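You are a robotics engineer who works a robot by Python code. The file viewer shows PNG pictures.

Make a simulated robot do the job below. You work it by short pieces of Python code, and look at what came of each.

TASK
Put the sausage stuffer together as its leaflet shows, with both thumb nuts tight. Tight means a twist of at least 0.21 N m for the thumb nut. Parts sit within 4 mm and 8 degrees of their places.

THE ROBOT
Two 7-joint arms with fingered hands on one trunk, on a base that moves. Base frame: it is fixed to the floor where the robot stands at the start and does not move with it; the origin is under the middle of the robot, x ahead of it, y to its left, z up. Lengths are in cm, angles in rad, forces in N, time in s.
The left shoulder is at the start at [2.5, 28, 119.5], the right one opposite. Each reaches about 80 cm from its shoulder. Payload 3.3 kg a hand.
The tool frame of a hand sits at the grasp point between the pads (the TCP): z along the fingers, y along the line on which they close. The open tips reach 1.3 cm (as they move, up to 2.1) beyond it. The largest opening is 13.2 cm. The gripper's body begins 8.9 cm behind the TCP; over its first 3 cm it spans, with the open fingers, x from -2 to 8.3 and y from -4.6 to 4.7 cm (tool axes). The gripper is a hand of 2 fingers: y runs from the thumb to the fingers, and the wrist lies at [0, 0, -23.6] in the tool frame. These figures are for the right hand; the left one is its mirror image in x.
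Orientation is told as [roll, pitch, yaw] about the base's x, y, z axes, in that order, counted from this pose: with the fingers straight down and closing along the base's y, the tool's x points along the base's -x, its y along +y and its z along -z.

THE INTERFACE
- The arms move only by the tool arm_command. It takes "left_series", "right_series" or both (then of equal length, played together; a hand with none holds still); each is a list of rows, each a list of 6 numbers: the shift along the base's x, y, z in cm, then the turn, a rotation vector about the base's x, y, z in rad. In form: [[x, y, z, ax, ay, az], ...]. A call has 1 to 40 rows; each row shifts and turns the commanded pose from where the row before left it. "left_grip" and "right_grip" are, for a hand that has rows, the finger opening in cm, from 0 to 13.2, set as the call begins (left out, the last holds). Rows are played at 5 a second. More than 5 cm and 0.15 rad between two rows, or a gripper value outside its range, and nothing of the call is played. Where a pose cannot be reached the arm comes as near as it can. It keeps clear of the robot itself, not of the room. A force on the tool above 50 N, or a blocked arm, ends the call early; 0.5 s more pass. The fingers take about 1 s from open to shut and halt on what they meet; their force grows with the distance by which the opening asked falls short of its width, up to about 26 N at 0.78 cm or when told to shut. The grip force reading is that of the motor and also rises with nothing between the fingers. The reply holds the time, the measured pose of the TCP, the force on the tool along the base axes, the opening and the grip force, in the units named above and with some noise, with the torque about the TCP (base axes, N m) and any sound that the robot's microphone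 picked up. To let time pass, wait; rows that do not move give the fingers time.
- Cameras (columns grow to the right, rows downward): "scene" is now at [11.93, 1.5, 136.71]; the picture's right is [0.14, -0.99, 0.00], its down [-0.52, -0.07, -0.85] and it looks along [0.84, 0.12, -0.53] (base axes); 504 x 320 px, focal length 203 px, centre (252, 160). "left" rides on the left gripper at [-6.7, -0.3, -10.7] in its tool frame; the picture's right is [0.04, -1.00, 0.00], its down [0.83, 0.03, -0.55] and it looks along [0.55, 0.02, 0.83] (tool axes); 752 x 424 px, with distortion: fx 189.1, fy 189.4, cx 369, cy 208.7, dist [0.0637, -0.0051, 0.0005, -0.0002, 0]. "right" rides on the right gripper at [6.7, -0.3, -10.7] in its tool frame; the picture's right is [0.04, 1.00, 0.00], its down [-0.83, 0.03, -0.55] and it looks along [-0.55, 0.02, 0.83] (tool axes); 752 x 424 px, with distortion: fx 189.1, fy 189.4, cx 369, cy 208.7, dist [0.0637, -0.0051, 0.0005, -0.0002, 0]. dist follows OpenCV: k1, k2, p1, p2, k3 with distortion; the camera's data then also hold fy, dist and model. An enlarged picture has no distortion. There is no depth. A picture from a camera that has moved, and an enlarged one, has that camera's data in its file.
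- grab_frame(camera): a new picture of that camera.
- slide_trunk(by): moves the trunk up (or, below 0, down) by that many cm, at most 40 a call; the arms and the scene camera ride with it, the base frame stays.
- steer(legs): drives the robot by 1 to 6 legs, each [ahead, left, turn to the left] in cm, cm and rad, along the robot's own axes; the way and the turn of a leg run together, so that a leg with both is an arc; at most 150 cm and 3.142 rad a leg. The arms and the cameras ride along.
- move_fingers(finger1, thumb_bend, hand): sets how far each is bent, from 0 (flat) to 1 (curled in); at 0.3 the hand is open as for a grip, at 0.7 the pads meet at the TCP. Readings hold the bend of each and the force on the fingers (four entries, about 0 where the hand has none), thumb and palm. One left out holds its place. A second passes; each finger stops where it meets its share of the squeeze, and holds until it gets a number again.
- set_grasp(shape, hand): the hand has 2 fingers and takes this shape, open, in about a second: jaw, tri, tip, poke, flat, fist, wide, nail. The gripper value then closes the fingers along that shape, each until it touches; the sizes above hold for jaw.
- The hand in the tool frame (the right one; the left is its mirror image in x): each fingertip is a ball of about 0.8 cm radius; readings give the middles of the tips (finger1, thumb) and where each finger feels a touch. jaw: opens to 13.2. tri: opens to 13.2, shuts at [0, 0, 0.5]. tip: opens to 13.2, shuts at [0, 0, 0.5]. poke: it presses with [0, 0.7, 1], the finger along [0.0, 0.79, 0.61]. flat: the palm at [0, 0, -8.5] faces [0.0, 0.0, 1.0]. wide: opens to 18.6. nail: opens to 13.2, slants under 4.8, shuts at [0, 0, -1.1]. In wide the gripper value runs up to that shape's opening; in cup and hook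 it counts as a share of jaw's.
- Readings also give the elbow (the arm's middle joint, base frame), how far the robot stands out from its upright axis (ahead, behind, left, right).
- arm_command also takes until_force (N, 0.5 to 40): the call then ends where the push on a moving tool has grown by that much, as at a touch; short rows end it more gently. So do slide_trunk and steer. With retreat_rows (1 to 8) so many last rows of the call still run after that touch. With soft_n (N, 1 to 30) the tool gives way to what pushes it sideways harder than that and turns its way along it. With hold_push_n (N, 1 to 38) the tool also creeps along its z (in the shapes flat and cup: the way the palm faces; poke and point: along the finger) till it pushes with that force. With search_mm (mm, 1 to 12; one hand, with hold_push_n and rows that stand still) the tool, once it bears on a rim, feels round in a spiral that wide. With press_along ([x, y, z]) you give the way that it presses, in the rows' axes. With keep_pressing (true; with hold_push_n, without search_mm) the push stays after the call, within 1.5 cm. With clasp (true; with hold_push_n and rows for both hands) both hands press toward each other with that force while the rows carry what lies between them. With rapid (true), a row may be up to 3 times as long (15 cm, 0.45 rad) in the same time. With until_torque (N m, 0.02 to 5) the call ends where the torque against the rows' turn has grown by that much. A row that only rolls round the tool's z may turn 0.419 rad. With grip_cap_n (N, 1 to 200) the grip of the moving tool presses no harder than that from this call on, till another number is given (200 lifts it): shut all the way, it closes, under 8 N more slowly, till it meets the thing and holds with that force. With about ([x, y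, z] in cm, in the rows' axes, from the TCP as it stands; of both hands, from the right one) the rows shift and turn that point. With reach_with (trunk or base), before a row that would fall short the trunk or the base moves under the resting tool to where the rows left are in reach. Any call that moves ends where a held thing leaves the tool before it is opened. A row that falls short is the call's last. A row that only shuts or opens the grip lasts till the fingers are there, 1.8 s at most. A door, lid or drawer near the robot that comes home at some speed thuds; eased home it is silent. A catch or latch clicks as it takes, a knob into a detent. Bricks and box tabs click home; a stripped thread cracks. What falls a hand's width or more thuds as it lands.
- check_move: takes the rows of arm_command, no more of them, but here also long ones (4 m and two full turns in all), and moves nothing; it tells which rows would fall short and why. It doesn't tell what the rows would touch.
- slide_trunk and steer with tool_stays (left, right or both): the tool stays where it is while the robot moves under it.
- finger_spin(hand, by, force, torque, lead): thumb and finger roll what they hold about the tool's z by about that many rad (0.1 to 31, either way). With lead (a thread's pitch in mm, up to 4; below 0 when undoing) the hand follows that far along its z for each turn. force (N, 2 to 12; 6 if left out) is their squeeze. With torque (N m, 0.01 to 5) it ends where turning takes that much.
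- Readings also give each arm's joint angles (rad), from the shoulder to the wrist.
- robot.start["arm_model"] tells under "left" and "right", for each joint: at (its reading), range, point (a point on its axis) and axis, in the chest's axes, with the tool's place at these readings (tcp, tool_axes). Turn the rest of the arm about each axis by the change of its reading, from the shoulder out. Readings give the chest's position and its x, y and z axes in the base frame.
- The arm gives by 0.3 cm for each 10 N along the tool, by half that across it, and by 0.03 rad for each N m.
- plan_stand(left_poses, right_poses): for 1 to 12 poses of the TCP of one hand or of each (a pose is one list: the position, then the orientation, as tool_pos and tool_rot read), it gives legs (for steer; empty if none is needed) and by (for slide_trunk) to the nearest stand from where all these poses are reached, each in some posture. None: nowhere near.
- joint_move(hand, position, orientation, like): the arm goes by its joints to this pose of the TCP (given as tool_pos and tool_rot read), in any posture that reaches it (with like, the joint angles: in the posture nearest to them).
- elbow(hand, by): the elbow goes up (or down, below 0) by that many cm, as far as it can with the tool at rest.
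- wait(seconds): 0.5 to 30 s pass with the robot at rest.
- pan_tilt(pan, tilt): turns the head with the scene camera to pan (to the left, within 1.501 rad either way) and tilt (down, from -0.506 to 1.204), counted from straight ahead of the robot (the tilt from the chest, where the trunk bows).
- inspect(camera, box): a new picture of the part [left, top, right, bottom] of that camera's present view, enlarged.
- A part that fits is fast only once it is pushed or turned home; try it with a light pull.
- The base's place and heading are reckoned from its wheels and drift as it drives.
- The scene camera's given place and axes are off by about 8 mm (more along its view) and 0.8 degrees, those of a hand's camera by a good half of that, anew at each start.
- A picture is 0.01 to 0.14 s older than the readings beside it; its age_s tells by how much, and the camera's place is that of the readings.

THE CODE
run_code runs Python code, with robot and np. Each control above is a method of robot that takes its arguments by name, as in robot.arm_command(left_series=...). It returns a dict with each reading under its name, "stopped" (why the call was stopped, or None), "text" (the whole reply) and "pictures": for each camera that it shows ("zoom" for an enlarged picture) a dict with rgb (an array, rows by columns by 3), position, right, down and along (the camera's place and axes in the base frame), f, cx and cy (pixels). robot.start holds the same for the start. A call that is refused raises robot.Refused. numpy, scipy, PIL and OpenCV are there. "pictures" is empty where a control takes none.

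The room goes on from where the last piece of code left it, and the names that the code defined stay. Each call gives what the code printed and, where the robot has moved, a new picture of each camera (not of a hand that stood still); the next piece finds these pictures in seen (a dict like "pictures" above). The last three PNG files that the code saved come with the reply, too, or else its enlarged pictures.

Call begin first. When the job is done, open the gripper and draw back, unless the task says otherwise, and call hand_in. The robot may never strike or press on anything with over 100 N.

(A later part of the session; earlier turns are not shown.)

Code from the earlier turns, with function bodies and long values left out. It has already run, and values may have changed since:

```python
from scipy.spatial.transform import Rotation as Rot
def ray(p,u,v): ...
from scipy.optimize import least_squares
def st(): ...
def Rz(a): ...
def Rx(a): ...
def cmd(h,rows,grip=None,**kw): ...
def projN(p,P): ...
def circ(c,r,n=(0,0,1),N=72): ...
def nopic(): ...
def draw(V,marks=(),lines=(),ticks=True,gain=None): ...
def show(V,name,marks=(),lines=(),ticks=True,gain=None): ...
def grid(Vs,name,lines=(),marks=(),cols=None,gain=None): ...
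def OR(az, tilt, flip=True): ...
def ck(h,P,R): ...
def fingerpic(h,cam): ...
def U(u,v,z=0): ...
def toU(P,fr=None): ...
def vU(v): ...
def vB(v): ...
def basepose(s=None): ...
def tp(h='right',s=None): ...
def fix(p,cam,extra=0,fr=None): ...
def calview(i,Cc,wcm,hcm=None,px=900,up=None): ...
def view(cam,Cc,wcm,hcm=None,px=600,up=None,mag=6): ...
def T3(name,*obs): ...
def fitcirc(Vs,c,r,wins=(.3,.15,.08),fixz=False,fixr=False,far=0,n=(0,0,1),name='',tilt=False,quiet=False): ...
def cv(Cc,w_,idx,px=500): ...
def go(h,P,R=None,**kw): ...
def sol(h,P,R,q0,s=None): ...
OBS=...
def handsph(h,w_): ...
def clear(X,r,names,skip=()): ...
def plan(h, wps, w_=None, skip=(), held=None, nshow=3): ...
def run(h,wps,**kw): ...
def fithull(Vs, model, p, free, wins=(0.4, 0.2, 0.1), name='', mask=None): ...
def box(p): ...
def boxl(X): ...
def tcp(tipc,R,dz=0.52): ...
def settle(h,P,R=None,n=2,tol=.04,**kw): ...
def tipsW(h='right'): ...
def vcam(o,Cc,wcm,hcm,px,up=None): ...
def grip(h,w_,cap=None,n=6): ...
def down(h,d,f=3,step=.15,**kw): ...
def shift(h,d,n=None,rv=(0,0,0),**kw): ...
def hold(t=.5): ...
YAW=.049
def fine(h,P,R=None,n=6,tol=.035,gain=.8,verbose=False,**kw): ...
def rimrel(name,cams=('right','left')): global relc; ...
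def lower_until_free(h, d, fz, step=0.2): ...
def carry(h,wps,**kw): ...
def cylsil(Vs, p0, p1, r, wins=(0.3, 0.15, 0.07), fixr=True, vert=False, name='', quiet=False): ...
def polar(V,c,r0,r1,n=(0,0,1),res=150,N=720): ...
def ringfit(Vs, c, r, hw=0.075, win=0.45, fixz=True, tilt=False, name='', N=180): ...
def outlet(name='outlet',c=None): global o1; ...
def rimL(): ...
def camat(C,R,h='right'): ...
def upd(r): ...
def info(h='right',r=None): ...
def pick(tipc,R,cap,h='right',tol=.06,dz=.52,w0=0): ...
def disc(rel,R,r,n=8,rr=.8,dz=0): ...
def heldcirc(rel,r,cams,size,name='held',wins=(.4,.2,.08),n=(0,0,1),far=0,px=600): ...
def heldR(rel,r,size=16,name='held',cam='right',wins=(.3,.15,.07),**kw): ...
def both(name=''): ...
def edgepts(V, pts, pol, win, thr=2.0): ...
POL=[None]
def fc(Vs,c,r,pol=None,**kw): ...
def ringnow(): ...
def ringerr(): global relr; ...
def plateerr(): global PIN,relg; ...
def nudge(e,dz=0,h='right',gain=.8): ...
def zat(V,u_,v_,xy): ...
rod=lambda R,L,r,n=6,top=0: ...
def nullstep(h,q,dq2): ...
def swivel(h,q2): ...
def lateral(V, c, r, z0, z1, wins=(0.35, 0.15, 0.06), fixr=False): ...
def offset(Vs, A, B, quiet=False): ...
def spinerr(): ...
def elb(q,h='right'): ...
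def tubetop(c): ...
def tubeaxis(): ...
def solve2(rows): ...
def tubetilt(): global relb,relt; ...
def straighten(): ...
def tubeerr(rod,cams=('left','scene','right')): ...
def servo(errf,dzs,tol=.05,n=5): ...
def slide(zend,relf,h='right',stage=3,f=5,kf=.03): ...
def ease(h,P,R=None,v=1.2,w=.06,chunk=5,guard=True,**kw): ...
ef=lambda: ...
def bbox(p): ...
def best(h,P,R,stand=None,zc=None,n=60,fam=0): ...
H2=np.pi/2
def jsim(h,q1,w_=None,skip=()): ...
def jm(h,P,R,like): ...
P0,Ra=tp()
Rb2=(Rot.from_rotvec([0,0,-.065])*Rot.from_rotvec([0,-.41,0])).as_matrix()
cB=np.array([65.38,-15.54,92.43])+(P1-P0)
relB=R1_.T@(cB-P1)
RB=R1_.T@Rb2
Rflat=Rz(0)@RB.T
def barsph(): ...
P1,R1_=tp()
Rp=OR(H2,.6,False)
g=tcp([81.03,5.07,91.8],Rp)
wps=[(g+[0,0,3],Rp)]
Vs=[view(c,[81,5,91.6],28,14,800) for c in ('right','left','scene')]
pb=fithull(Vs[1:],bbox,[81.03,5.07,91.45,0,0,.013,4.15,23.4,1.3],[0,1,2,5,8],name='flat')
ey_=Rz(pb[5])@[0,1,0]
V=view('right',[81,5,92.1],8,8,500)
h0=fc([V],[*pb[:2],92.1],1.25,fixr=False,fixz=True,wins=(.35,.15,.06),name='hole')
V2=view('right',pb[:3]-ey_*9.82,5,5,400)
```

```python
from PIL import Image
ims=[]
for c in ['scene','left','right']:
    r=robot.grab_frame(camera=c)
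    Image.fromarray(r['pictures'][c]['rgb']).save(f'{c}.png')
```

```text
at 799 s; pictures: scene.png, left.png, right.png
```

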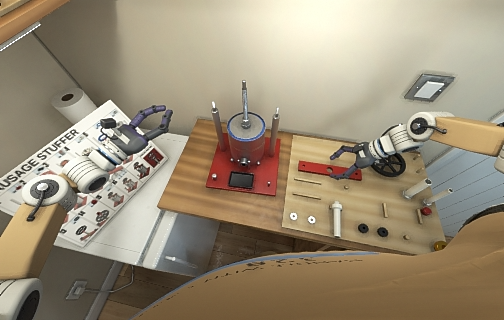

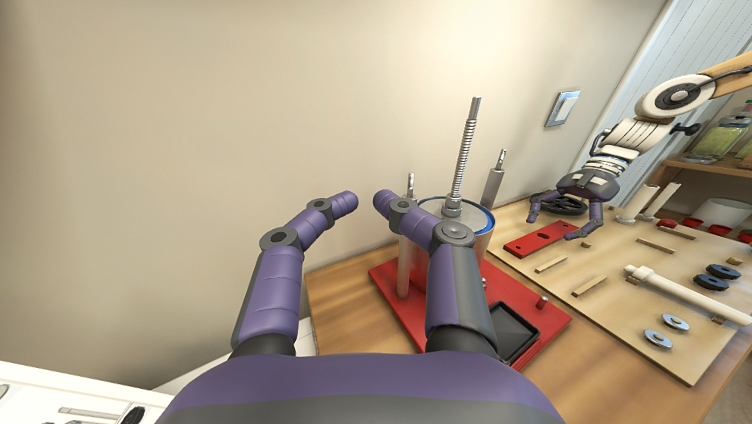

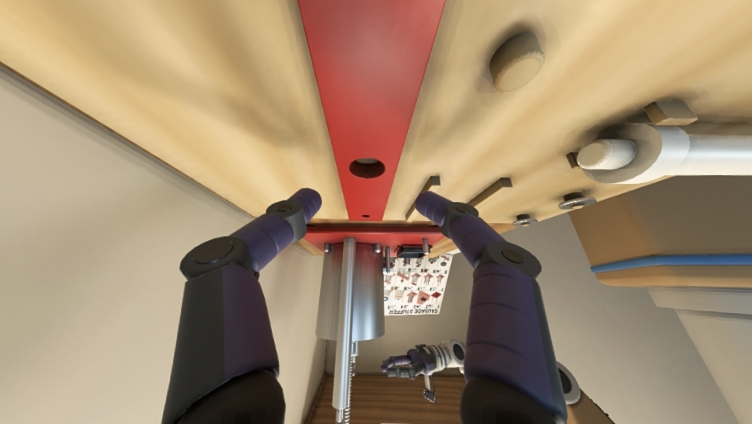

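```python
print(Rp, tp('right'))
```

```text
[[-0.   -1.    0.  ]
 [-0.83  0.    0.56]
 [-0.56  0.   -0.83]] (array([80.88,  4.81, 95.18]), array([[-0.  , -1.  ,  0.  ],
       [-0.82,  0.  ,  0.57],
       [-0.57,  0.  , -0.82]]))
at 799 s; pictures: none, as the robot has not moved
```

```python
V=view('right',[80.96,5.3,92.1],7,px=500)
c,r_=fc([V],[80.96,5.36,92.12],1.27,None,fixz=True,name='hole')
show(V,'a.png',lines=[circ(c,r_)])
Rb=OR(H2+YAW,0.6,False)
P0=tp('right')[0]
plan('right',[(P0+[0,0,8],Rp),([80,8,118],Rb),([80,12,128],Rb),([83.35,37.5,128],Rb),([83.35,37.5,114.9],Rb)],w_=4.15)
nopic()
```

```text
hole         [80.96  5.33 92.12] r 1.277 med 0.005 n 102 
 -> [ 80.88   4.81 103.18] margin 0.68 [ 0.6  1.3 -1.1  1.4 -0.8  0.3 -1. ] table-tip 4.5; noz-mid 7.1; wheel-cam 8.5
 -> [ 80.   8. 118.] margin 0.37 [ 1.2  1.4 -1.2  1.8 -1.1  0.4 -0.7] shelf-j5 9.1; wall-j1 9.7; noz-tip 12.3
 -> [ 80.  12. 128.] margin 0.20 [ 1.9  1.3 -1.6  1.8 -1.3  0.5 -0.5] shelf-j5 -0.6; wall-j1 10.4; rodR-tip 17.1
 -> [ 83.35  37.5  128.  ] margin 0.24 [ 1.8  0.5 -1.7  1.3 -1.   0.4 -0.2] shelf-j5 -0.5; spindleA-tip 2.3; wall-j1 7.1
 -> [ 83.35  37.5  114.9 ] margin 0.46 [ 1.4  0.5 -1.6  1.2 -0.9  0.2 -0.4] shelf-j5 1.1; spindleA-tip 1.3; rodR-cam 1.6
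  check: every row is in reach
at 799 s; pictures: scene, a.png, none.png
```

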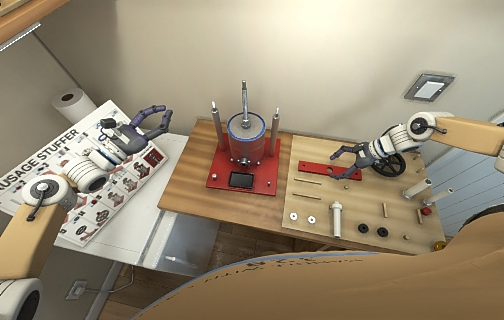

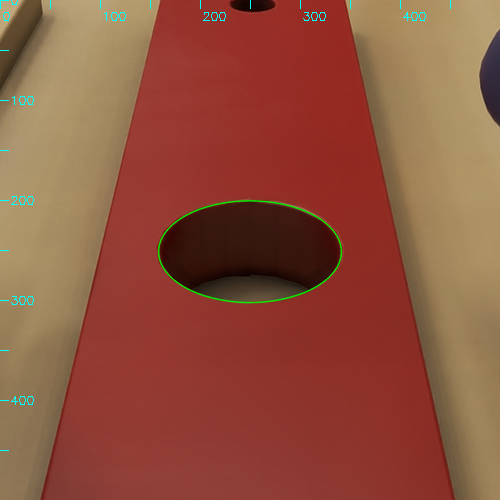

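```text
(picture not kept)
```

```python
q=np.array([1.8,0.5,-1.7,1.3,-1.,0.4,-0.2])
q,e,m,pts=sol('right',np.array([83.35,37.5,127.5]),Rb,q);print(q,e,m);print(np.array(pts).round(1))
q,e,m,pts=sol('right',np.array([80,12,127.5]),Rb,q);print(q,e,m);print(np.array(pts).round(1))
s=st();print(toU(s['right_elbow']))
q,e,m,pts=sol('right',*tp('right'),np.array(s['right_joint angles']));print(q,e,m);print(np.array(pts).round(1))
```

```text
[ 1.78  0.54 -1.69  1.31 -1.01  0.35 -0.21] 2.970608167847521e-14 0.45484559494827126
[[ 41.2   7.3 146.6]
 [ 44.3   1.5 146.5]
 [ 52.9   1.  148.1]
 [ 73.1   2.7 151.6]
 [ 81.8  20.7 152.8]
 [ 84.   24.2 147. ]
 [ 83.9  27.3 142.5]]
[ 1.87  1.35 -1.64  1.85 -1.24  0.45 -0.48] 1.677883928165184e-14 0.2289762513448219
[[ 41.2   7.3 146.6]
 [ 44.3   1.5 146.5]
 [ 50.   -5.1 147.1]
 [ 65.3 -18.7 149. ]
 [ 78.1  -3.9 153.1]
 [ 80.7  -1.3 147. ]
 [ 80.5   1.8 142.5]]
[ 64.2 -15.3 133.4]
[ 0.57  1.07 -1.13  1.09 -0.72  0.4  -1.18] 3.229201371775012e-14 0.7427448776457396
[[ 41.2   7.3 146.6]
 [ 44.3   1.5 146.5]
 [ 50.   -4.1 143. ]
 [ 64.5 -15.1 133.4]
 [ 79.8 -10.2 121.5]
 [ 80.9  -8.6 114.7]
 [ 80.9  -5.5 110.1]]
at 799 s; pictures: none, as the robot has not moved
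```

```python
Rb9=OR(H2+YAW,0.9,False)
held=[(Rp.T@np.array([0,y,-.75]),1.2) for y in (-11,-8,-5,5,8,11)]
plan('right',[(P0+[0,0,8],Rp),([80,8,112],Rb9),([80,12,124],Rb9),([82,25,127.6],Rb9),([83.35,37.5,127.6],Rb9),([83.35,37.5,124.5],Rb9),([83.35,37.5,121],Rb),([83.35,37.5,115.3],Rb)],w_=4.15,held=held,nshow=4)
```

```text
-> [ 80.88   4.81 103.18] margin 0.68 [ 0.6  1.3 -1.1  1.4 -0.8  0.3 -1. ] table-HELD 3.7; wheel-HELD 5.8; noz-mid 7.1; wall-j1 9.7
 -> [ 80.   8. 112.] margin 0.70 [ 0.6  1.4 -1.   1.5 -0.6  0.6 -0.9] tubeR-HELD 8.0; rodR-HELD 8.6; wall-j1 9.8; wheel-HELD 11.1
 -> [ 80.  12. 124.] margin 0.59 [ 0.8  1.5 -0.9  1.8 -0.9  0.6 -0.7] rodR-HELD 7.4; tubeR-HELD 7.8; shelf-j5 8.8; wall-wrist 10.3
 -> [ 82.   25.  127.6] margin 0.53 [ 1.4  1.2 -1.3  1.7 -0.9  0.4 -0.4] spindleA-HELD 4.1; shelf-j5 5.8; wall-wrist 8.3; rodR-HELD 9.1
 -> [ 83.35  37.5  127.6 ] margin 0.58 [ 1.5  0.8 -1.4  1.5 -0.9  0.3 -0.3] spindleA-HELD 1.9; rodR-HELD 5.0; shelf-j5 5.9; wall-wrist 6.9
 -> [ 83.35  37.5  124.5 ] margin 0.63 [ 1.4  0.8 -1.4  1.5 -0.8  0.2 -0.4] spindleA-tip 1.3; rodR-HELD 2.0; tubeR-HELD 5.4; wall-wrist 6.9
 -> [ 83.35  37.5  121.  ] margin 0.47 [ 1.6  0.5 -1.6  1.3 -1.   0.2 -0.3] spindleA-tip 1.3; rodL-HELD 1.7; rodR-HELD 1.8; tubeL-HELD 5.1
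 -> [ 83.35  37.5  115.3 ] margin 0.49 [ 1.4  0.5 -1.6  1.2 -0.9  0.2 -0.4] rodL-HELD -0.8; tubeL-HELD -0.6; tubeR-HELD -0.5; rodR-HELD -0.2
  check: every row is in reach
at 799 s; pictures: scene
```

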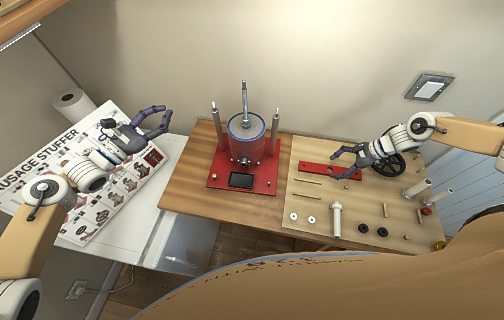

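```python
ok=pick([80.96,5.3,91.78],Rp,24)
print(tipsW())
V=view('right',[80.96,5.3,92.1],9,px=500)
c,r_=fc([V],[80.96,5.36,92.12],1.27,None,fixz=True,name='hole')
show(V,'a.png',lines=[circ(c,r_)])
nopic()
```

```text
pos err [-0.06  0.06  0.12]
r P [81.04  4.98 92.17] az -1.570 tilt 0.601 yr -0.000 F [1.7 0.3 1.2] M [ 0.03 -0.01 -0.04] w 4.06 g 24.4 q [ 0.6  1.  -1.2  0.9 -0.7  0.4 -1.2]
  forces [20.5, 0.0, 0.0, 0.0, 23.0, 0.0] touch [[0.0, 2.11, 0.41], [0.03, -2.15, 0.39]]
[[78.52  5.28 91.88]
 [83.67  5.15 91.88]]
hole         [80.83  5.66 92.12] r 1.317 med 0.005 n 115
at 806 s; pictures: scene, right, a.png, none.png
```

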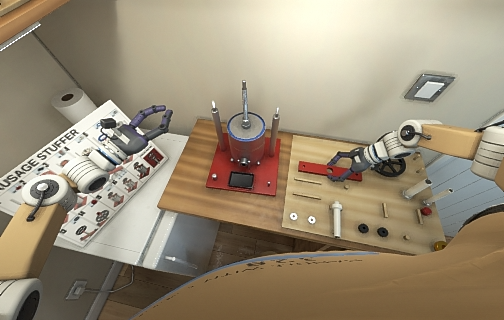

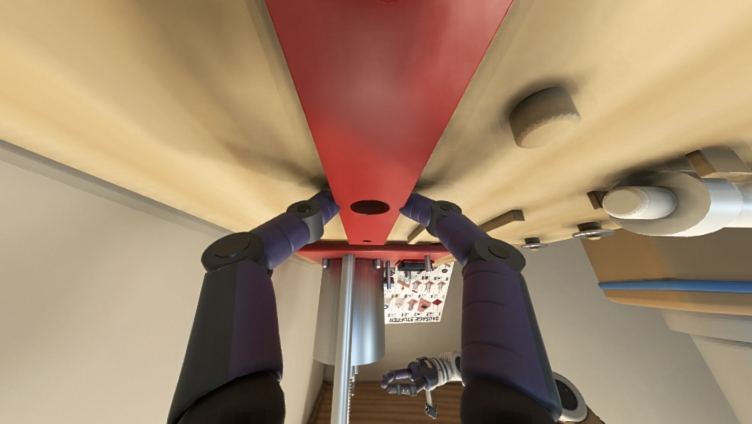

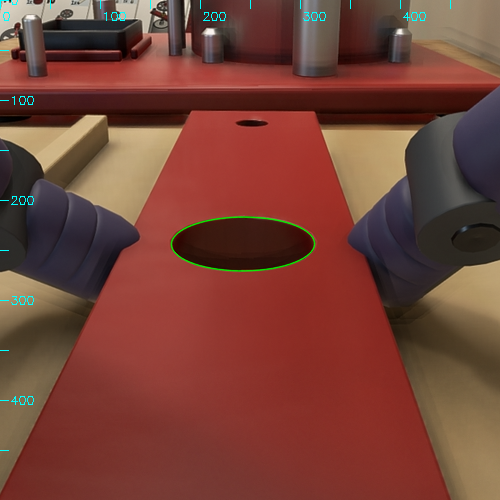

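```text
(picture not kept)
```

```python
shift('right',[0,0,1.5],n=5);r=hold(.5);info()
shift('right',[0,0,3],n=5);r=hold(.5);info()
P,R=tp('right')
cg=P+[0,.3,-.7]
Vs=[view('scene',cg,30,14,px=750),view('left',cg,30,14,px=750)]
grid(Vs,'a.png',cols=1);nopic()
```

```text
r P [80.9   5.16 93.61] az -1.573 tilt 0.601 yr -0.001 F [ 1.1 -0.8 -3.4] M [-0.01  0.03  0.01] w 4.00 g 24.0 q [ 0.6  1.  -1.1  1.  -0.7  0.4 -1.2]
r P [80.81  5.06 96.65] az -1.572 tilt 0.600 yr -0.001 F [-0.6  0.5 -3.9] M [ 0.02 -0.02  0.02] w 3.95 g 24.0 q [ 0.6  1.1 -1.1  1.2 -0.7  0.4 -1.1]
at 810 s; pictures: scene, right, a.png, none.png
```

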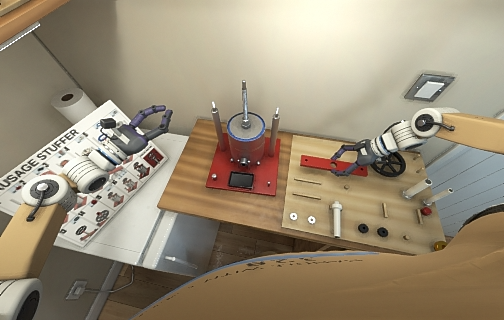

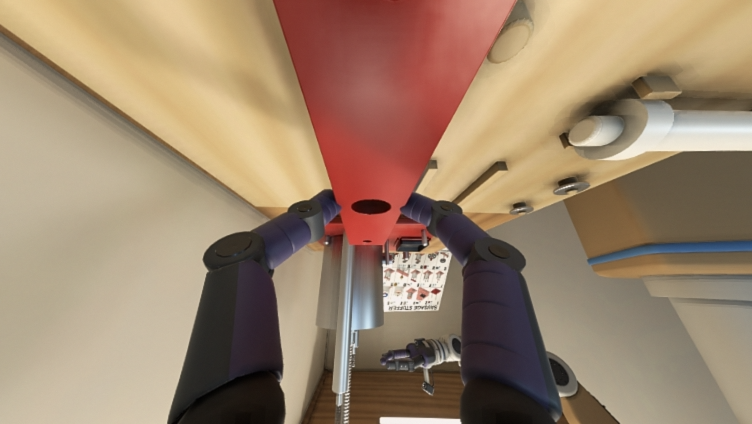

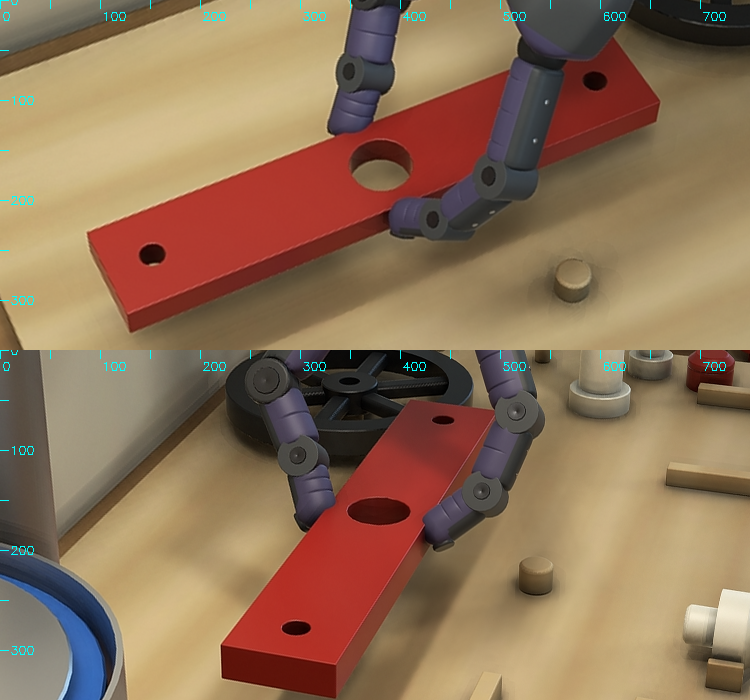

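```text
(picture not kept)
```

```python
def holes3(cg,Rbr,cams=('scene','left'),px=360,name=None,which=(0,1,2),wins=(.3,.15,.08)):
    out=[];Vall=[];L=[]
    for i,(y,rr) in enumerate(((9.82,.47),(0,1.28),(-9.82,.47))):
        if i not in which: continue
        c0=cg+Rbr@[0,y,0];Vs=[view(c,c0,4.5,px=px) for c in cams]
        c,r_=fc(Vs,c0,rr,None,n=Rbr[:,2],name='hole%d'%i,wins=wins);out.append(c);Vall+=Vs;L.append(circ(c,r_,Rbr[:,2]))
    if name: grid(Vall[0::2]+Vall[1::2],name,lines=L,cols=len(which))
    nopic();return np.array(out)
P,R=tp('right')
Hs=holes3(P+[0.02,.25,0.05],np.eye(3),name='a.png')
print(Hs-P)
```

```text
hole0        [80.79 14.92 96.54] r 0.498 med 0.005 n 141 
hole1        [80.74  5.08 96.45] r 1.246 med 0.010 n 154 
hole2        [80.74 -4.76 96.38] r 0.497 med 0.009 n 156 
[[-0.02  9.86 -0.11]
 [-0.07  0.02 -0.2 ]
 [-0.07 -9.82 -0.27]]
at 810 s; pictures: a.png, none.png
```

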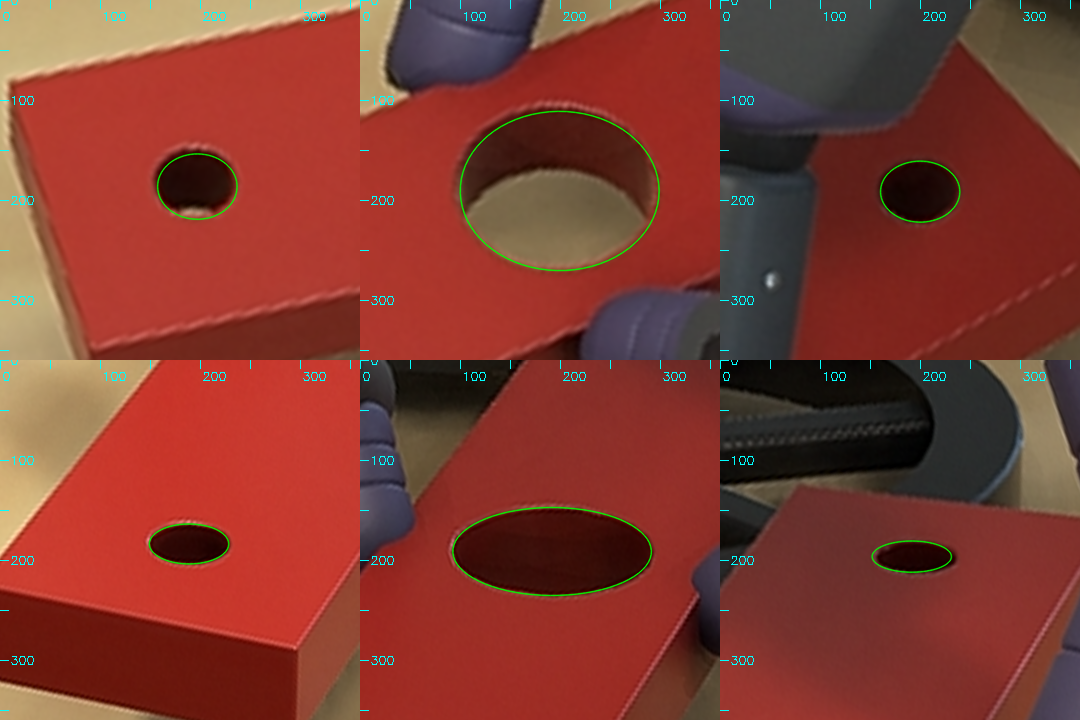

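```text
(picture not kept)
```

```python
def frame3(Hs):
    y=Hs[0]-Hs[-1];y/=np.linalg.norm(y);x=np.cross(y,[0,0,1]);x/=np.linalg.norm(x);return np.c_[x,y,np.cross(x,y)]
Rrel=R.T@frame3(Hs);crel=R.T@(Hs.mean(0)-P)
Rb=Rz(YAW)@Rrel.T;Rb9=Rz(YAW)@Rx(.3)@Rrel.T
print(np.round(Rb9,2),np.round(OR(H2+YAW,.9,False),2))
ok=carry('right',[(P+[0,0,7],Rp),([80,8,112],Rb9),([80,12,124],Rb9),([82,25,128],Rb9)],v=1.2,w=.04)
```

```text
[[ 0.03 -1.   -0.04]
 [-0.63 -0.05  0.78]
 [-0.78 -0.   -0.63]] [[ 0.03 -1.   -0.04]
 [-0.62 -0.05  0.78]
 [-0.78  0.   -0.62]]
r P [ 81.91  24.78 127.87] az -1.525 tilt 0.889 yr -0.003 F [-0.   0.4 -3.1] M [-0.02 -0.01 -0.02] w 3.79 g 24.1 q [ 1.1  1.1 -0.7  1.7 -1.2  0.3 -0.5]
at 826 s; pictures: scene, right
```

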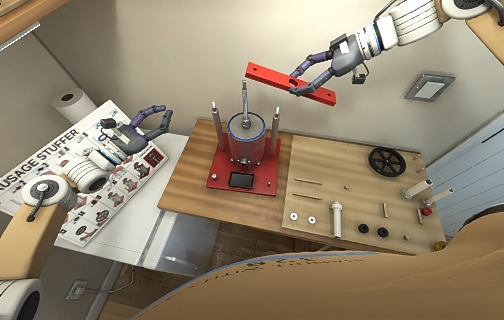

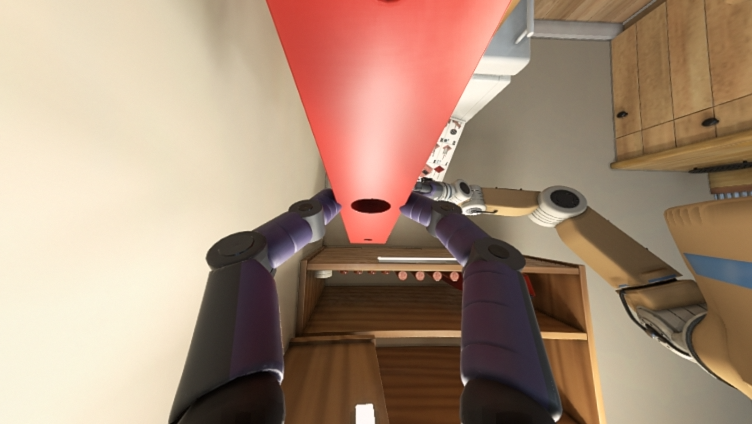

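```python
Rbr9=Rz(YAW)@Rx(.3)
cb=crel+Rrel@[0,0,-1.32]  # underside centre in tool frame
tgt=np.array([83.37,37.86,126.3])
ok=carry('right',[(tgt-Rb9@cb+[0,-3,.3],Rb9),(tgt-Rb9@cb,Rb9)],v=1.0,w=.04,until_force=4)
P,R=tp('right');Rbr=R@Rrel
cg=P+R@crel
Vs=[view('scene',cg+[0,0,-1.5],9,px=500),view('left',cg+[0,0,-1.5],9,px=500)]
grid(Vs,'a.png',lines=[circ(cg,1.27,Rbr[:,2]),circ(P+R@cb,1.27,Rbr[:,2]),circ([83.37,37.86,125.2],.5)]);nopic()
```

```text
r P [ 83.47  37.42 127.64] az -1.523 tilt 0.889 yr -0.008 F [ 0.3  0.1 -3.5] M [-0.03 -0.01  0.02] w 3.80 g 23.8 q [ 1.2  0.7 -0.9  1.4 -1.2  0.1 -0.5]
at 834 s; pictures: scene, right, a.png, none.png
```

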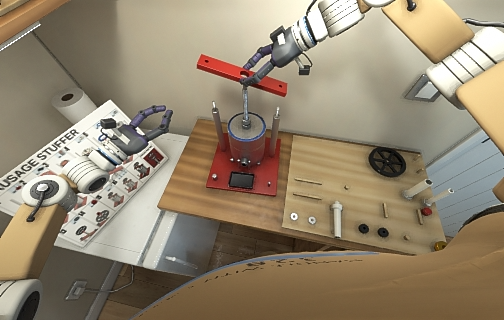

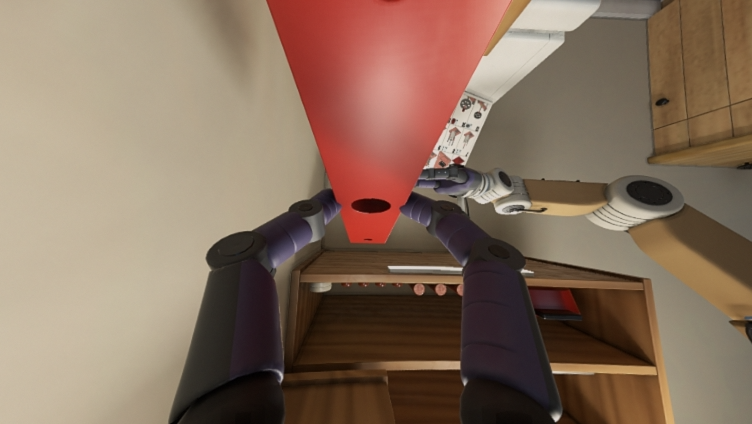

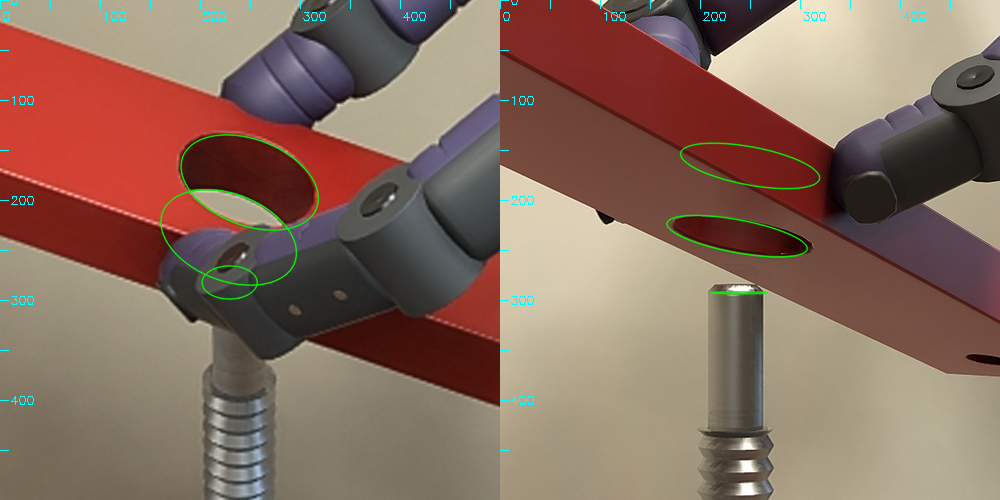

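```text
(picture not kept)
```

```python
cm_=crel+Rrel@[0,0,-.66]
def bp(z,roll,xy=(83.37,37.86),yaw=YAW):
    R=Rz(yaw)@Rx(roll)@Rrel.T;return (np.r_[xy,z]-R@cm_,R)
ok=carry('right',[bp(125.2,.28),bp(123.6,.2),bp(122,.1)],v=.5,w=.03,until_force=3)
if ok:
    ok=carry('right',[bp(120.5,0.03),bp(119.2,0)],v=.5,w=.03,until_force=3)
P,R=tp('right');Rbr=R@Rrel
Hs=holes3(P+R@crel,Rbr,name='a.png')
print(Hs-P,frame3(Hs))
```

```text
r P [ 83.46  37.79 123.01] az -1.519 tilt 0.694 yr -0.004 F [ 0.2 -0.3 -3.8] M [-0.02  0.02 -0.03] w 3.80 g 24.1 q [ 1.3  0.6 -1.1  1.3 -1.2  0.  -0.5]
r P [ 83.3   38.1  119.98] az -1.517 tilt 0.593 yr -0.002 F [ 0.5  0.  -3.8] M [-0.04 -0.01 -0.04] w 3.80 g 24.0 q [ 1.4  0.5 -1.2  1.2 -1.3 -0.  -0.5]
hole0        [ 82.67  48.   119.87] r 0.502 med 0.009 n 174 
hole1        [ 83.21  38.2  119.89] r 1.250 med 0.013 n 172 
hole2        [ 83.89  28.42 119.82] r 0.495 med 0.006 n 134 
[[-0.62  9.9  -0.11]
 [-0.09  0.11 -0.09]
 [ 0.6  -9.68 -0.16]] [[ 1.   -0.06  0.  ]
 [ 0.06  1.   -0.  ]
 [-0.    0.    1.  ]]
at 841 s; pictures: scene, right, a.png, none.png
```

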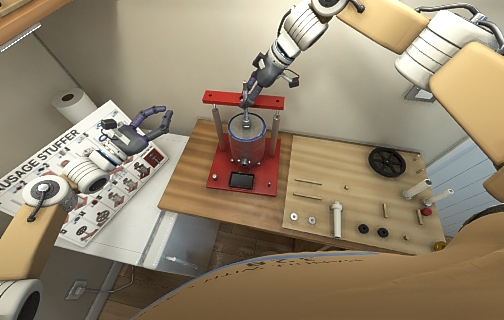

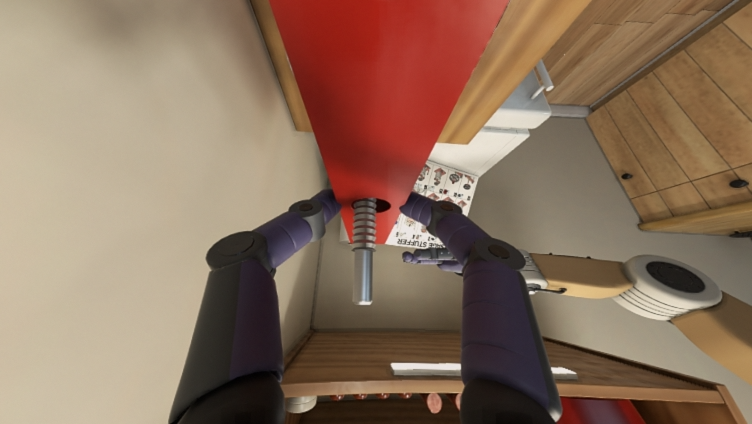

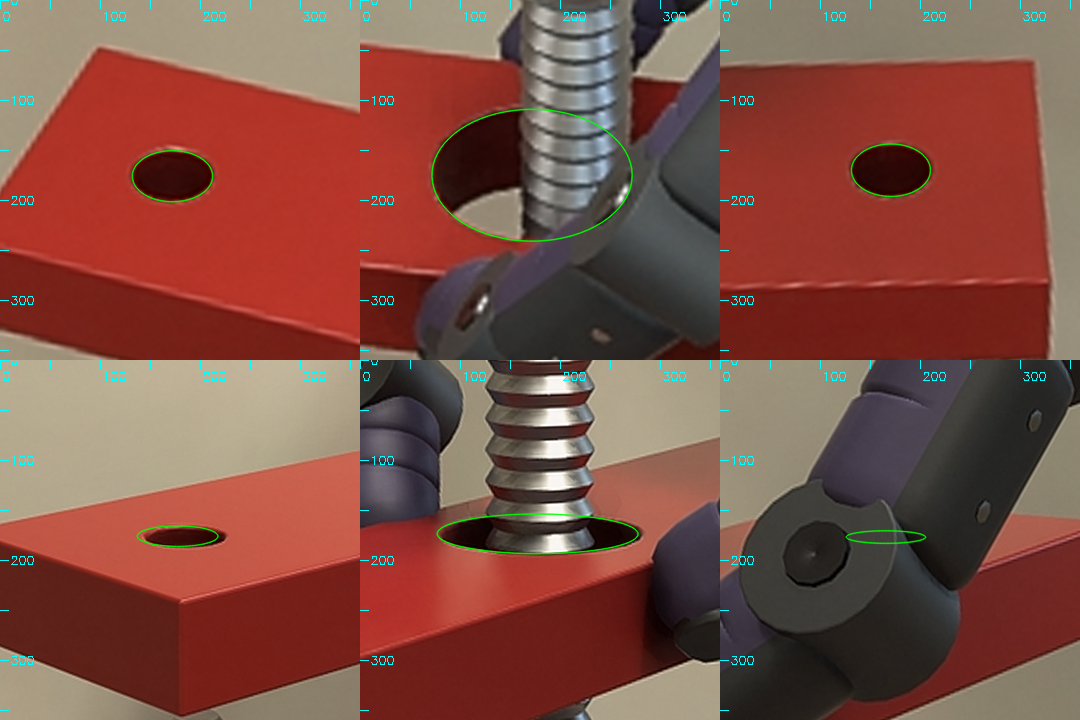

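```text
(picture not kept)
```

```python
PL,RL=tp('left');print(PL)
plan('left',[(PL+[0,0,-14],RL)])
```

```text
[ 74.14  58.46 119.8 ]
 -> [ 74.14  58.46 105.8 ] margin -1.00 [ 0.7  0.1 -1.1  0.4 -0.   1.   2.2] sideshelf-elbow 8.4; table-body 10.0; tubeL-tip 11.0
  check: left hand would fall short: row 3 (row 3: the arm is stretched; short by 1.8 cm and 0.0 rad; the last pose is in reach with the trunk moved by -10.0 cm; with reach_with the robot looks for a place from which the rows are in reach)
at 841 s; pictures: scene
```

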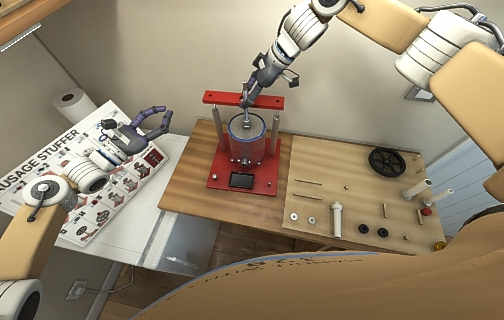

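```python
for C,az,tl in (((63,58,113),-.35,1.62),((62,56,112),-.2,1.7),((63,60,113),-.3,1.8),((64,62,114),-.45,1.62)):
    Rl=OR(az,tl,False);Pl=camat(C,Rl,'left');print(C,az,tl)
    plan('left',[(Pl,Rl)])
```

```text
(63, 58, 113) -0.35 1.62
 -> [ 73.45  54.5  106.83] margin 0.49 [ 0.5  0.1 -0.5  0.6 -0.5  0.7  1.6] tubeL-tip 8.9; rodL-tip 9.6; table-body 10.8
  check: every row is in reach
(62, 56, 112) -0.2 1.7
 -> [ 73.3   54.01 106.73] margin 0.41 [ 0.4  0.  -0.4  0.6 -0.3  0.7  1.5] tubeL-tip 8.6; table-body 9.2; rodL-tip 9.3
  check: every row is in reach
(63, 60, 113) -0.3 1.8
 -> [ 74.5   56.76 108.91] margin -1.00 [ 0.6  0.  -0.8  0.3 -0.   1.1  2. ] tubeL-tip 9.4; table-body 9.6; rodL-tip 10.0
  check: left hand would fall short: row 2 (row 2: the arm is stretched; short by 0.5 cm and 0.017 rad; the last pose is in reach with the trunk moved by -10.0 cm; with reach_with the robot looks for a place from which the rows are in reach)
(64, 62, 114) -0.45 1.62
 -> [ 74.05  57.48 107.83] margin 0.34 [ 0.7  0.1 -0.9  0.4 -0.3  1.   2. ] sideshelf-elbow 8.7; tubeL-tip 10.3; rodL-tip 11.0
  check: every row is in reach
at 841 s; pictures: scene
```

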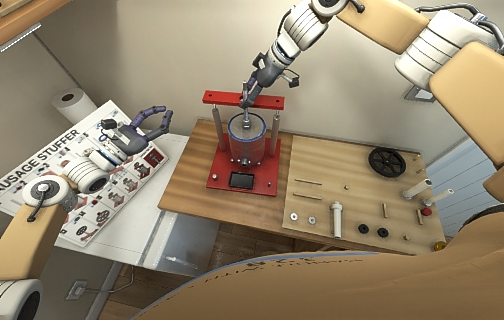

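```python
Rl=OR(-.45,1.62,False);Pl=camat((63.7,61.5,114),Rl,'left')
carry('left',[(Pl,Rl)],v=1.2);info('right')
RODL=np.array([82.87,47.68,117.35]);RODR=np.array([83.82,28.05,117.35])
Vs=[view(c,Q+[0,0,.3],7,px=400) for c in ('scene','left') for Q in (RODL,RODR)]
grid(Vs,'a.png',cols=2,lines=[circ(RODL,.4),circ(RODR,.4)]);nopic()
```

```text
l P [ 73.8   57.21 107.86] az -0.450 tilt 1.623 yr 0.000 F [-0.3 -0.9 -0.2] M [ 0.02 -0.    0.04] w 0.98 g 0.1 q [ 0.7  0.1 -0.7  0.4 -0.5  0.9  1.7]
r P [ 83.27  38.07 119.99] az -1.517 tilt 0.594 yr -0.002 F [ 0.8 -1.  -3. ] M [-0.02 -0.03 -0.03] w 3.80 g 24.6 q [ 1.4  0.5 -1.2  1.2 -1.3 -0.  -0.5]
at 847 s; pictures: scene, left, a.png, none.png
```

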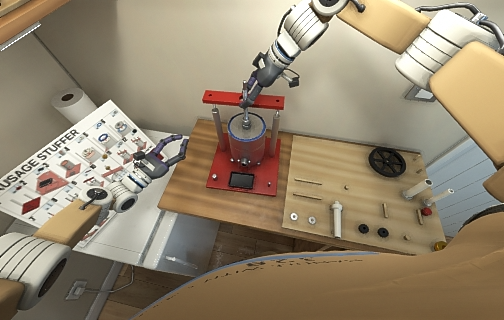

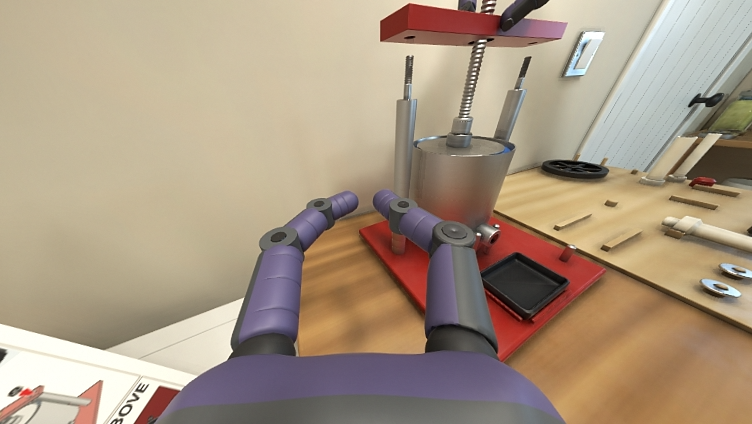

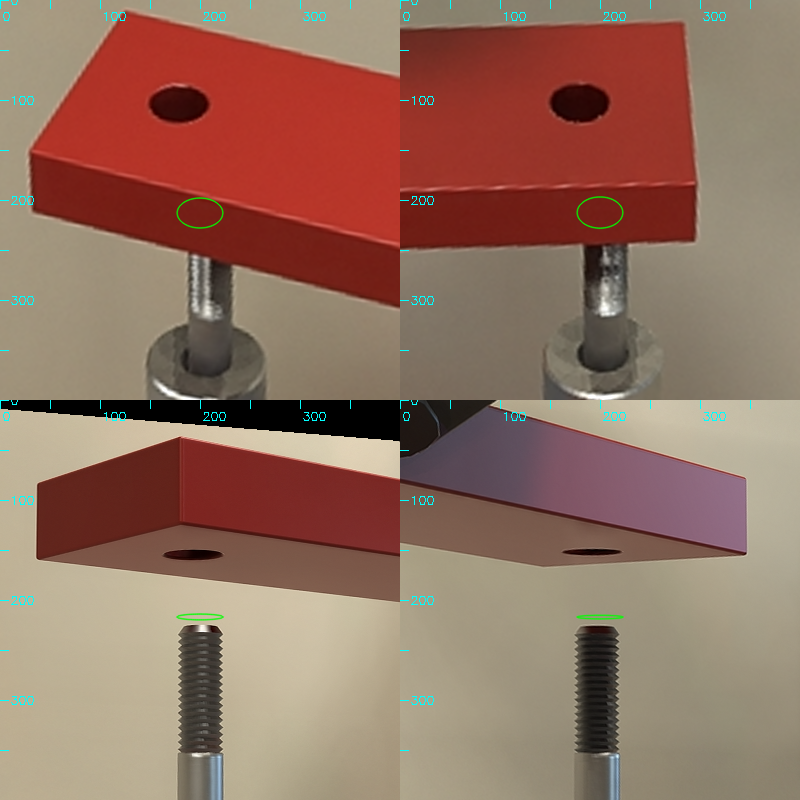

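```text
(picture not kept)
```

```python
RODM={}
def latc(V,c,r,pol='dark',n=(0,0,1),wins=(.35,.15,.07)):
    # hole centre in the view, as a ray; returned at the depth of c
    d=np.array(c)-V['position'];d/=np.linalg.norm(d);a=np.cross(d,[0,0,1]);a/=np.linalg.norm(a);b=np.cross(a,d)
    c=np.array(c,float);base=circ([0,0,0],1,n,121)[:-1];p=np.array([0,0,r])
    mod=lambda p:c+p[0]*a+p[1]*b+p[2]*base
    POL[0]={'bright':(.6,.6,.6),'dark':(-.6,-.6,-.6),None:None}[pol]
    for w_ in wins:
        e,nn,ok,s=edgepts(V,mod(p),None,w_)
        def f(y):
            u,v=projN(V,mod(y));return (((np.c_[u,v]-e)*nn).sum(1)/s)[ok]
        p=least_squares(f,p,loss='cauchy',f_scale=w_/5).x
    POL[0]=None
    return c+p[0]*a+p[1]*b,p[2]
def brerr(name='a.png',rods=True):
    P,R=tp('right');Rbr=R@Rrel;cg=P+R@crel;E=[];Vall=[];L=[]
    for k,Q,y in (('L',RODL,9.82),('R',RODR,-9.82)):
        N=[];Y=[];txt=''
        for cam in ('scene','left'):
            h0=cg+Rbr@[0,y,0 if cam=='scene' else -1.32]+HOFF.get((k,cam),0)
            V=view(cam,Q+[0,0,-.4],7,px=450);Vall.append(V)
            hc,hr=latc(V,h0,.5,None,Rbr[:,2]);L.append((V,circ(hc,hr,Rbr[:,2])));HOFF[(k,cam)]=hc-(cg+Rbr@[0,y,0 if cam=='scene' else -1.32])
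            if rods or (k,cam) not in RODM: RODM[(k,cam)]=lateral(V,Q,.4,114.15,114.9)
            n,a,rr,sd=RODM[(k,cam)]
            N.append(n);Y.append(a-hc[:2]@n);txt+=' %s %.3f (hole r %.2f z %.2f rod r %.2f sd %.2f)'%(cam,Y[-1],hr,hc[2],rr,sd)
        e=np.linalg.solve(N,Y);E.append(e);print(k,e.round(3),txt)
    ims=[draw(V,(),[l]) for V,l in L];Image.fromarray(np.vstack([np.hstack(ims[0::2]),np.hstack(ims[1::2])])).save(name);nopic()
    E=np.array(E);e=E.mean(0);dy=-(E[0,0]-E[1,0])/19.63;print('need',e.round(3),'yaw %.4f'%dy);return e,dy
HOFF={}
e,dy=brerr()
```

```text
L [ 0.39 -0.42]  scene -0.542 (hole r 0.50 z 119.84 rod r 0.39 sd 0.01) left -0.116 (hole r 0.25 z 118.47 rod r 0.39 sd 0.00)
R [ 0.25 -0.51]  scene -0.519 (hole r 0.50 z 119.89 rod r 0.40 sd 0.02) left -0.059 (hole r 0.46 z 118.47 rod r 0.40 sd 0.02)
need [ 0.32 -0.47] yaw -0.0071
at 847 s; pictures: a.png, none.png
```

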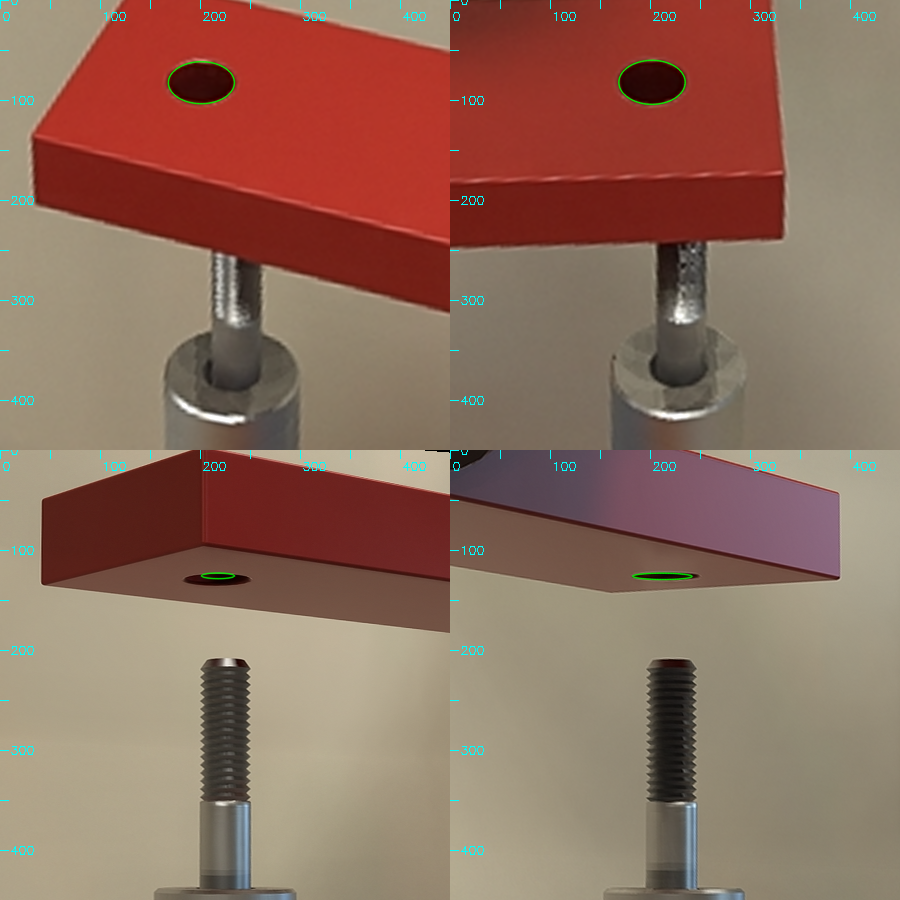

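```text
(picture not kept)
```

```python
from scipy import ndimage as ndi
def blobc(V,c,hw=1.0,hh=.35):
    u,v=projN(V,np.array([c]));u,v=u[0],v[0];D=np.linalg.norm(np.array(c)-V['position']);s=V['f']/D
    g=V['rgb'].astype(float).mean(2);x0,x1,y0,y1=int(u-hw*s),int(u+hw*s),int(v-hh*s),int(v+hh*s);w=g[y0:y1,x0:x1]
    lo=np.percentile(w,1);th=lo+.3*(np.median(w)-lo);lab,n=ndi.label(w<th);best=None
    for i in range(1,n+1):
        yy,xx=np.nonzero(lab==i)
        if xx.min()==0 or yy.min()==0 or xx.max()==w.shape[1]-1 or yy.max()==w.shape[0]-1: continue
        if best is None or len(xx)>len(best[0]): best=(xx,yy)
    if best is None: return np.array(c),0
    xx,yy=best;uu=x0+(xx.mean()+(xx.min()+xx.max())/2)/2;vv=y0+yy.mean();o,d=ray(V,uu,vv);d=d/np.linalg.norm(d)
    return o+d*D,(xx.max()-xx.min()+1)/2/s
_latc=latc
def latc(V,c,r,pol=None,n=(0,0,1)):
    return blobc(V,c) if V['cam']=='left' else _latc(V,c,r,pol,n)
e,dy=brerr()
cmd('right',[np.r_[vB([e[0]*.85/2,e[1]*.85/2,-.25]),0,0,dy*.4]]*2+[[0]*6]*2,until_force=3)
e,dy=brerr('b.png');info()
```

```text
L [ 0.36 -0.42]  scene -0.535 (hole r 0.50 z 119.84 rod r 0.40 sd 0.01) left -0.136 (hole r 0.48 z 118.42 rod r 0.39 sd 0.00)
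R [ 0.32 -0.52]  scene -0.524 (hole r 0.50 z 119.89 rod r 0.40 sd 0.01) left -0.004 (hole r 0.49 z 118.48 rod r 0.39 sd 0.02)
need [ 0.34 -0.47] yaw -0.0024
L [-0.07  0.08]  scene 0.107 (hole r 0.50 z 119.38 rod r 0.39 sd 0.02) left 0.027 (hole r 0.48 z 117.97 rod r 0.39 sd 0.01)
R [-0.12 -0.07]  scene -0.069 (hole r 0.50 z 119.43 rod r 0.40 sd 0.00) left -0.143 (hole r 0.49 z 118.01 rod r 0.39 sd 0.00)
need [-0.1   0.01] yaw -0.0026
r P [ 83.71  37.67 119.64] az -1.517 tilt 0.594 yr -0.002 F [-0.  -0.1 -3.1] M [-0.02 -0.01 -0.01] w 3.80 g 23.8 q [ 1.4  0.5 -1.2  1.2 -1.2  0.  -0.5]
at 848 s; pictures: scene, right, a.png, b.png, none.png
```

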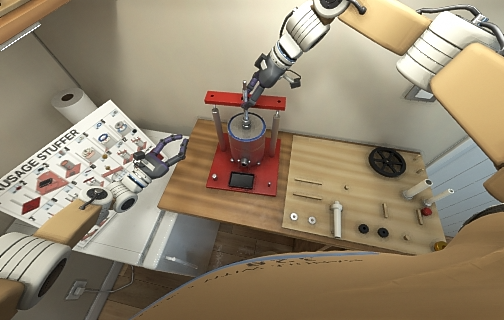

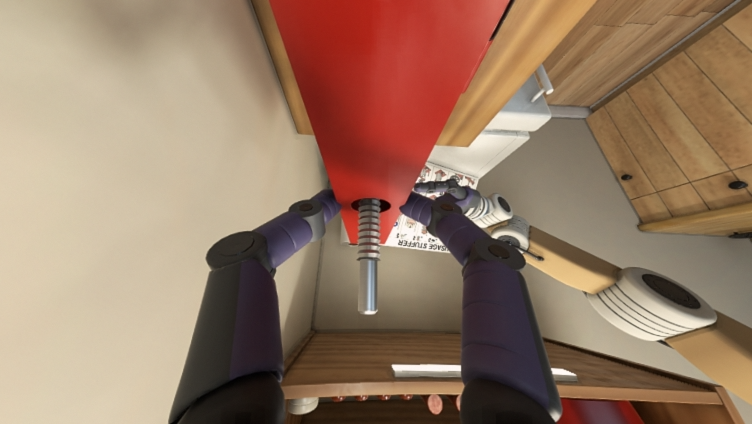

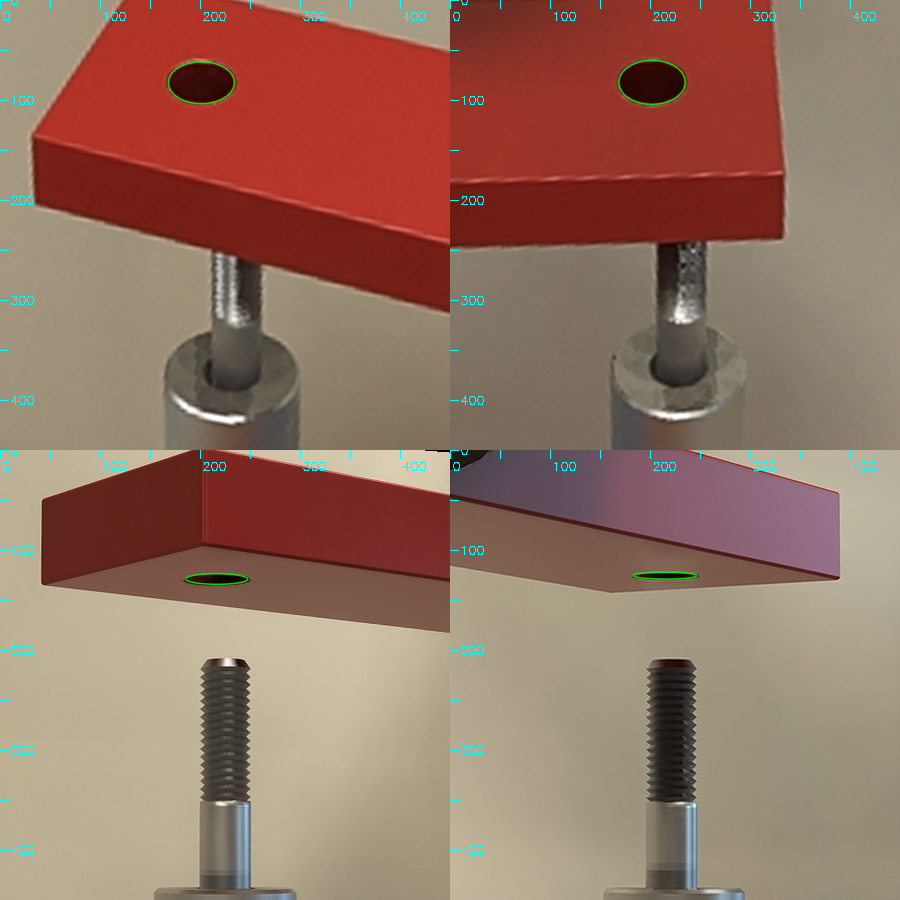

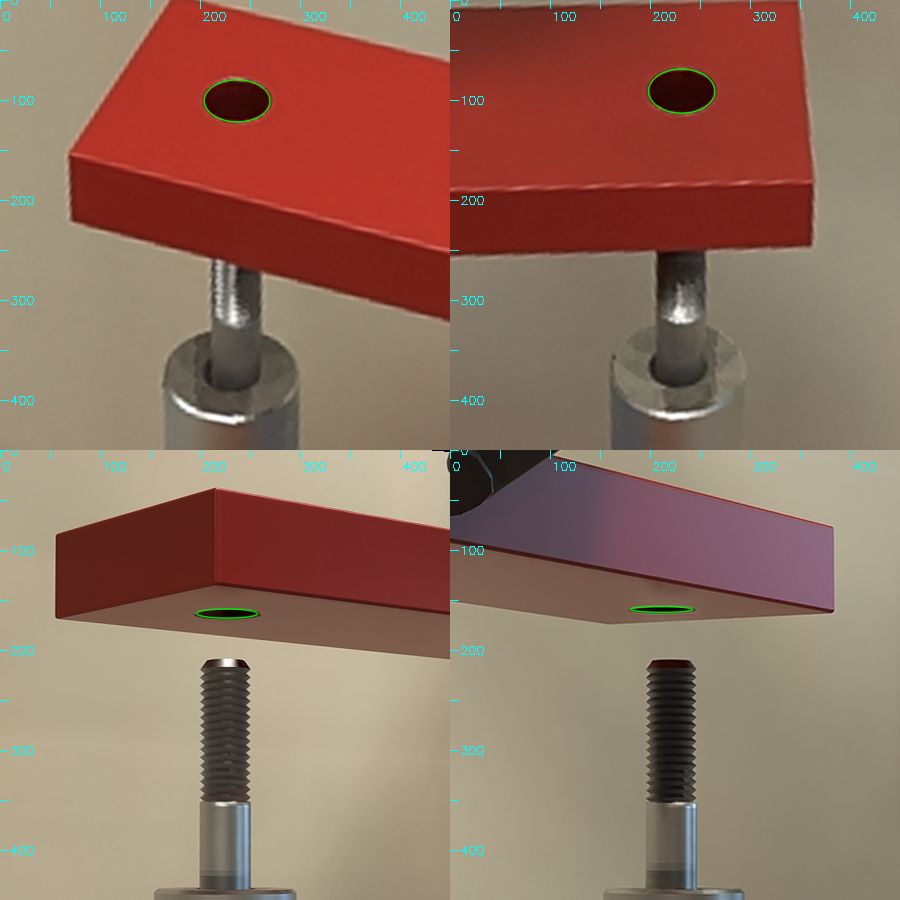

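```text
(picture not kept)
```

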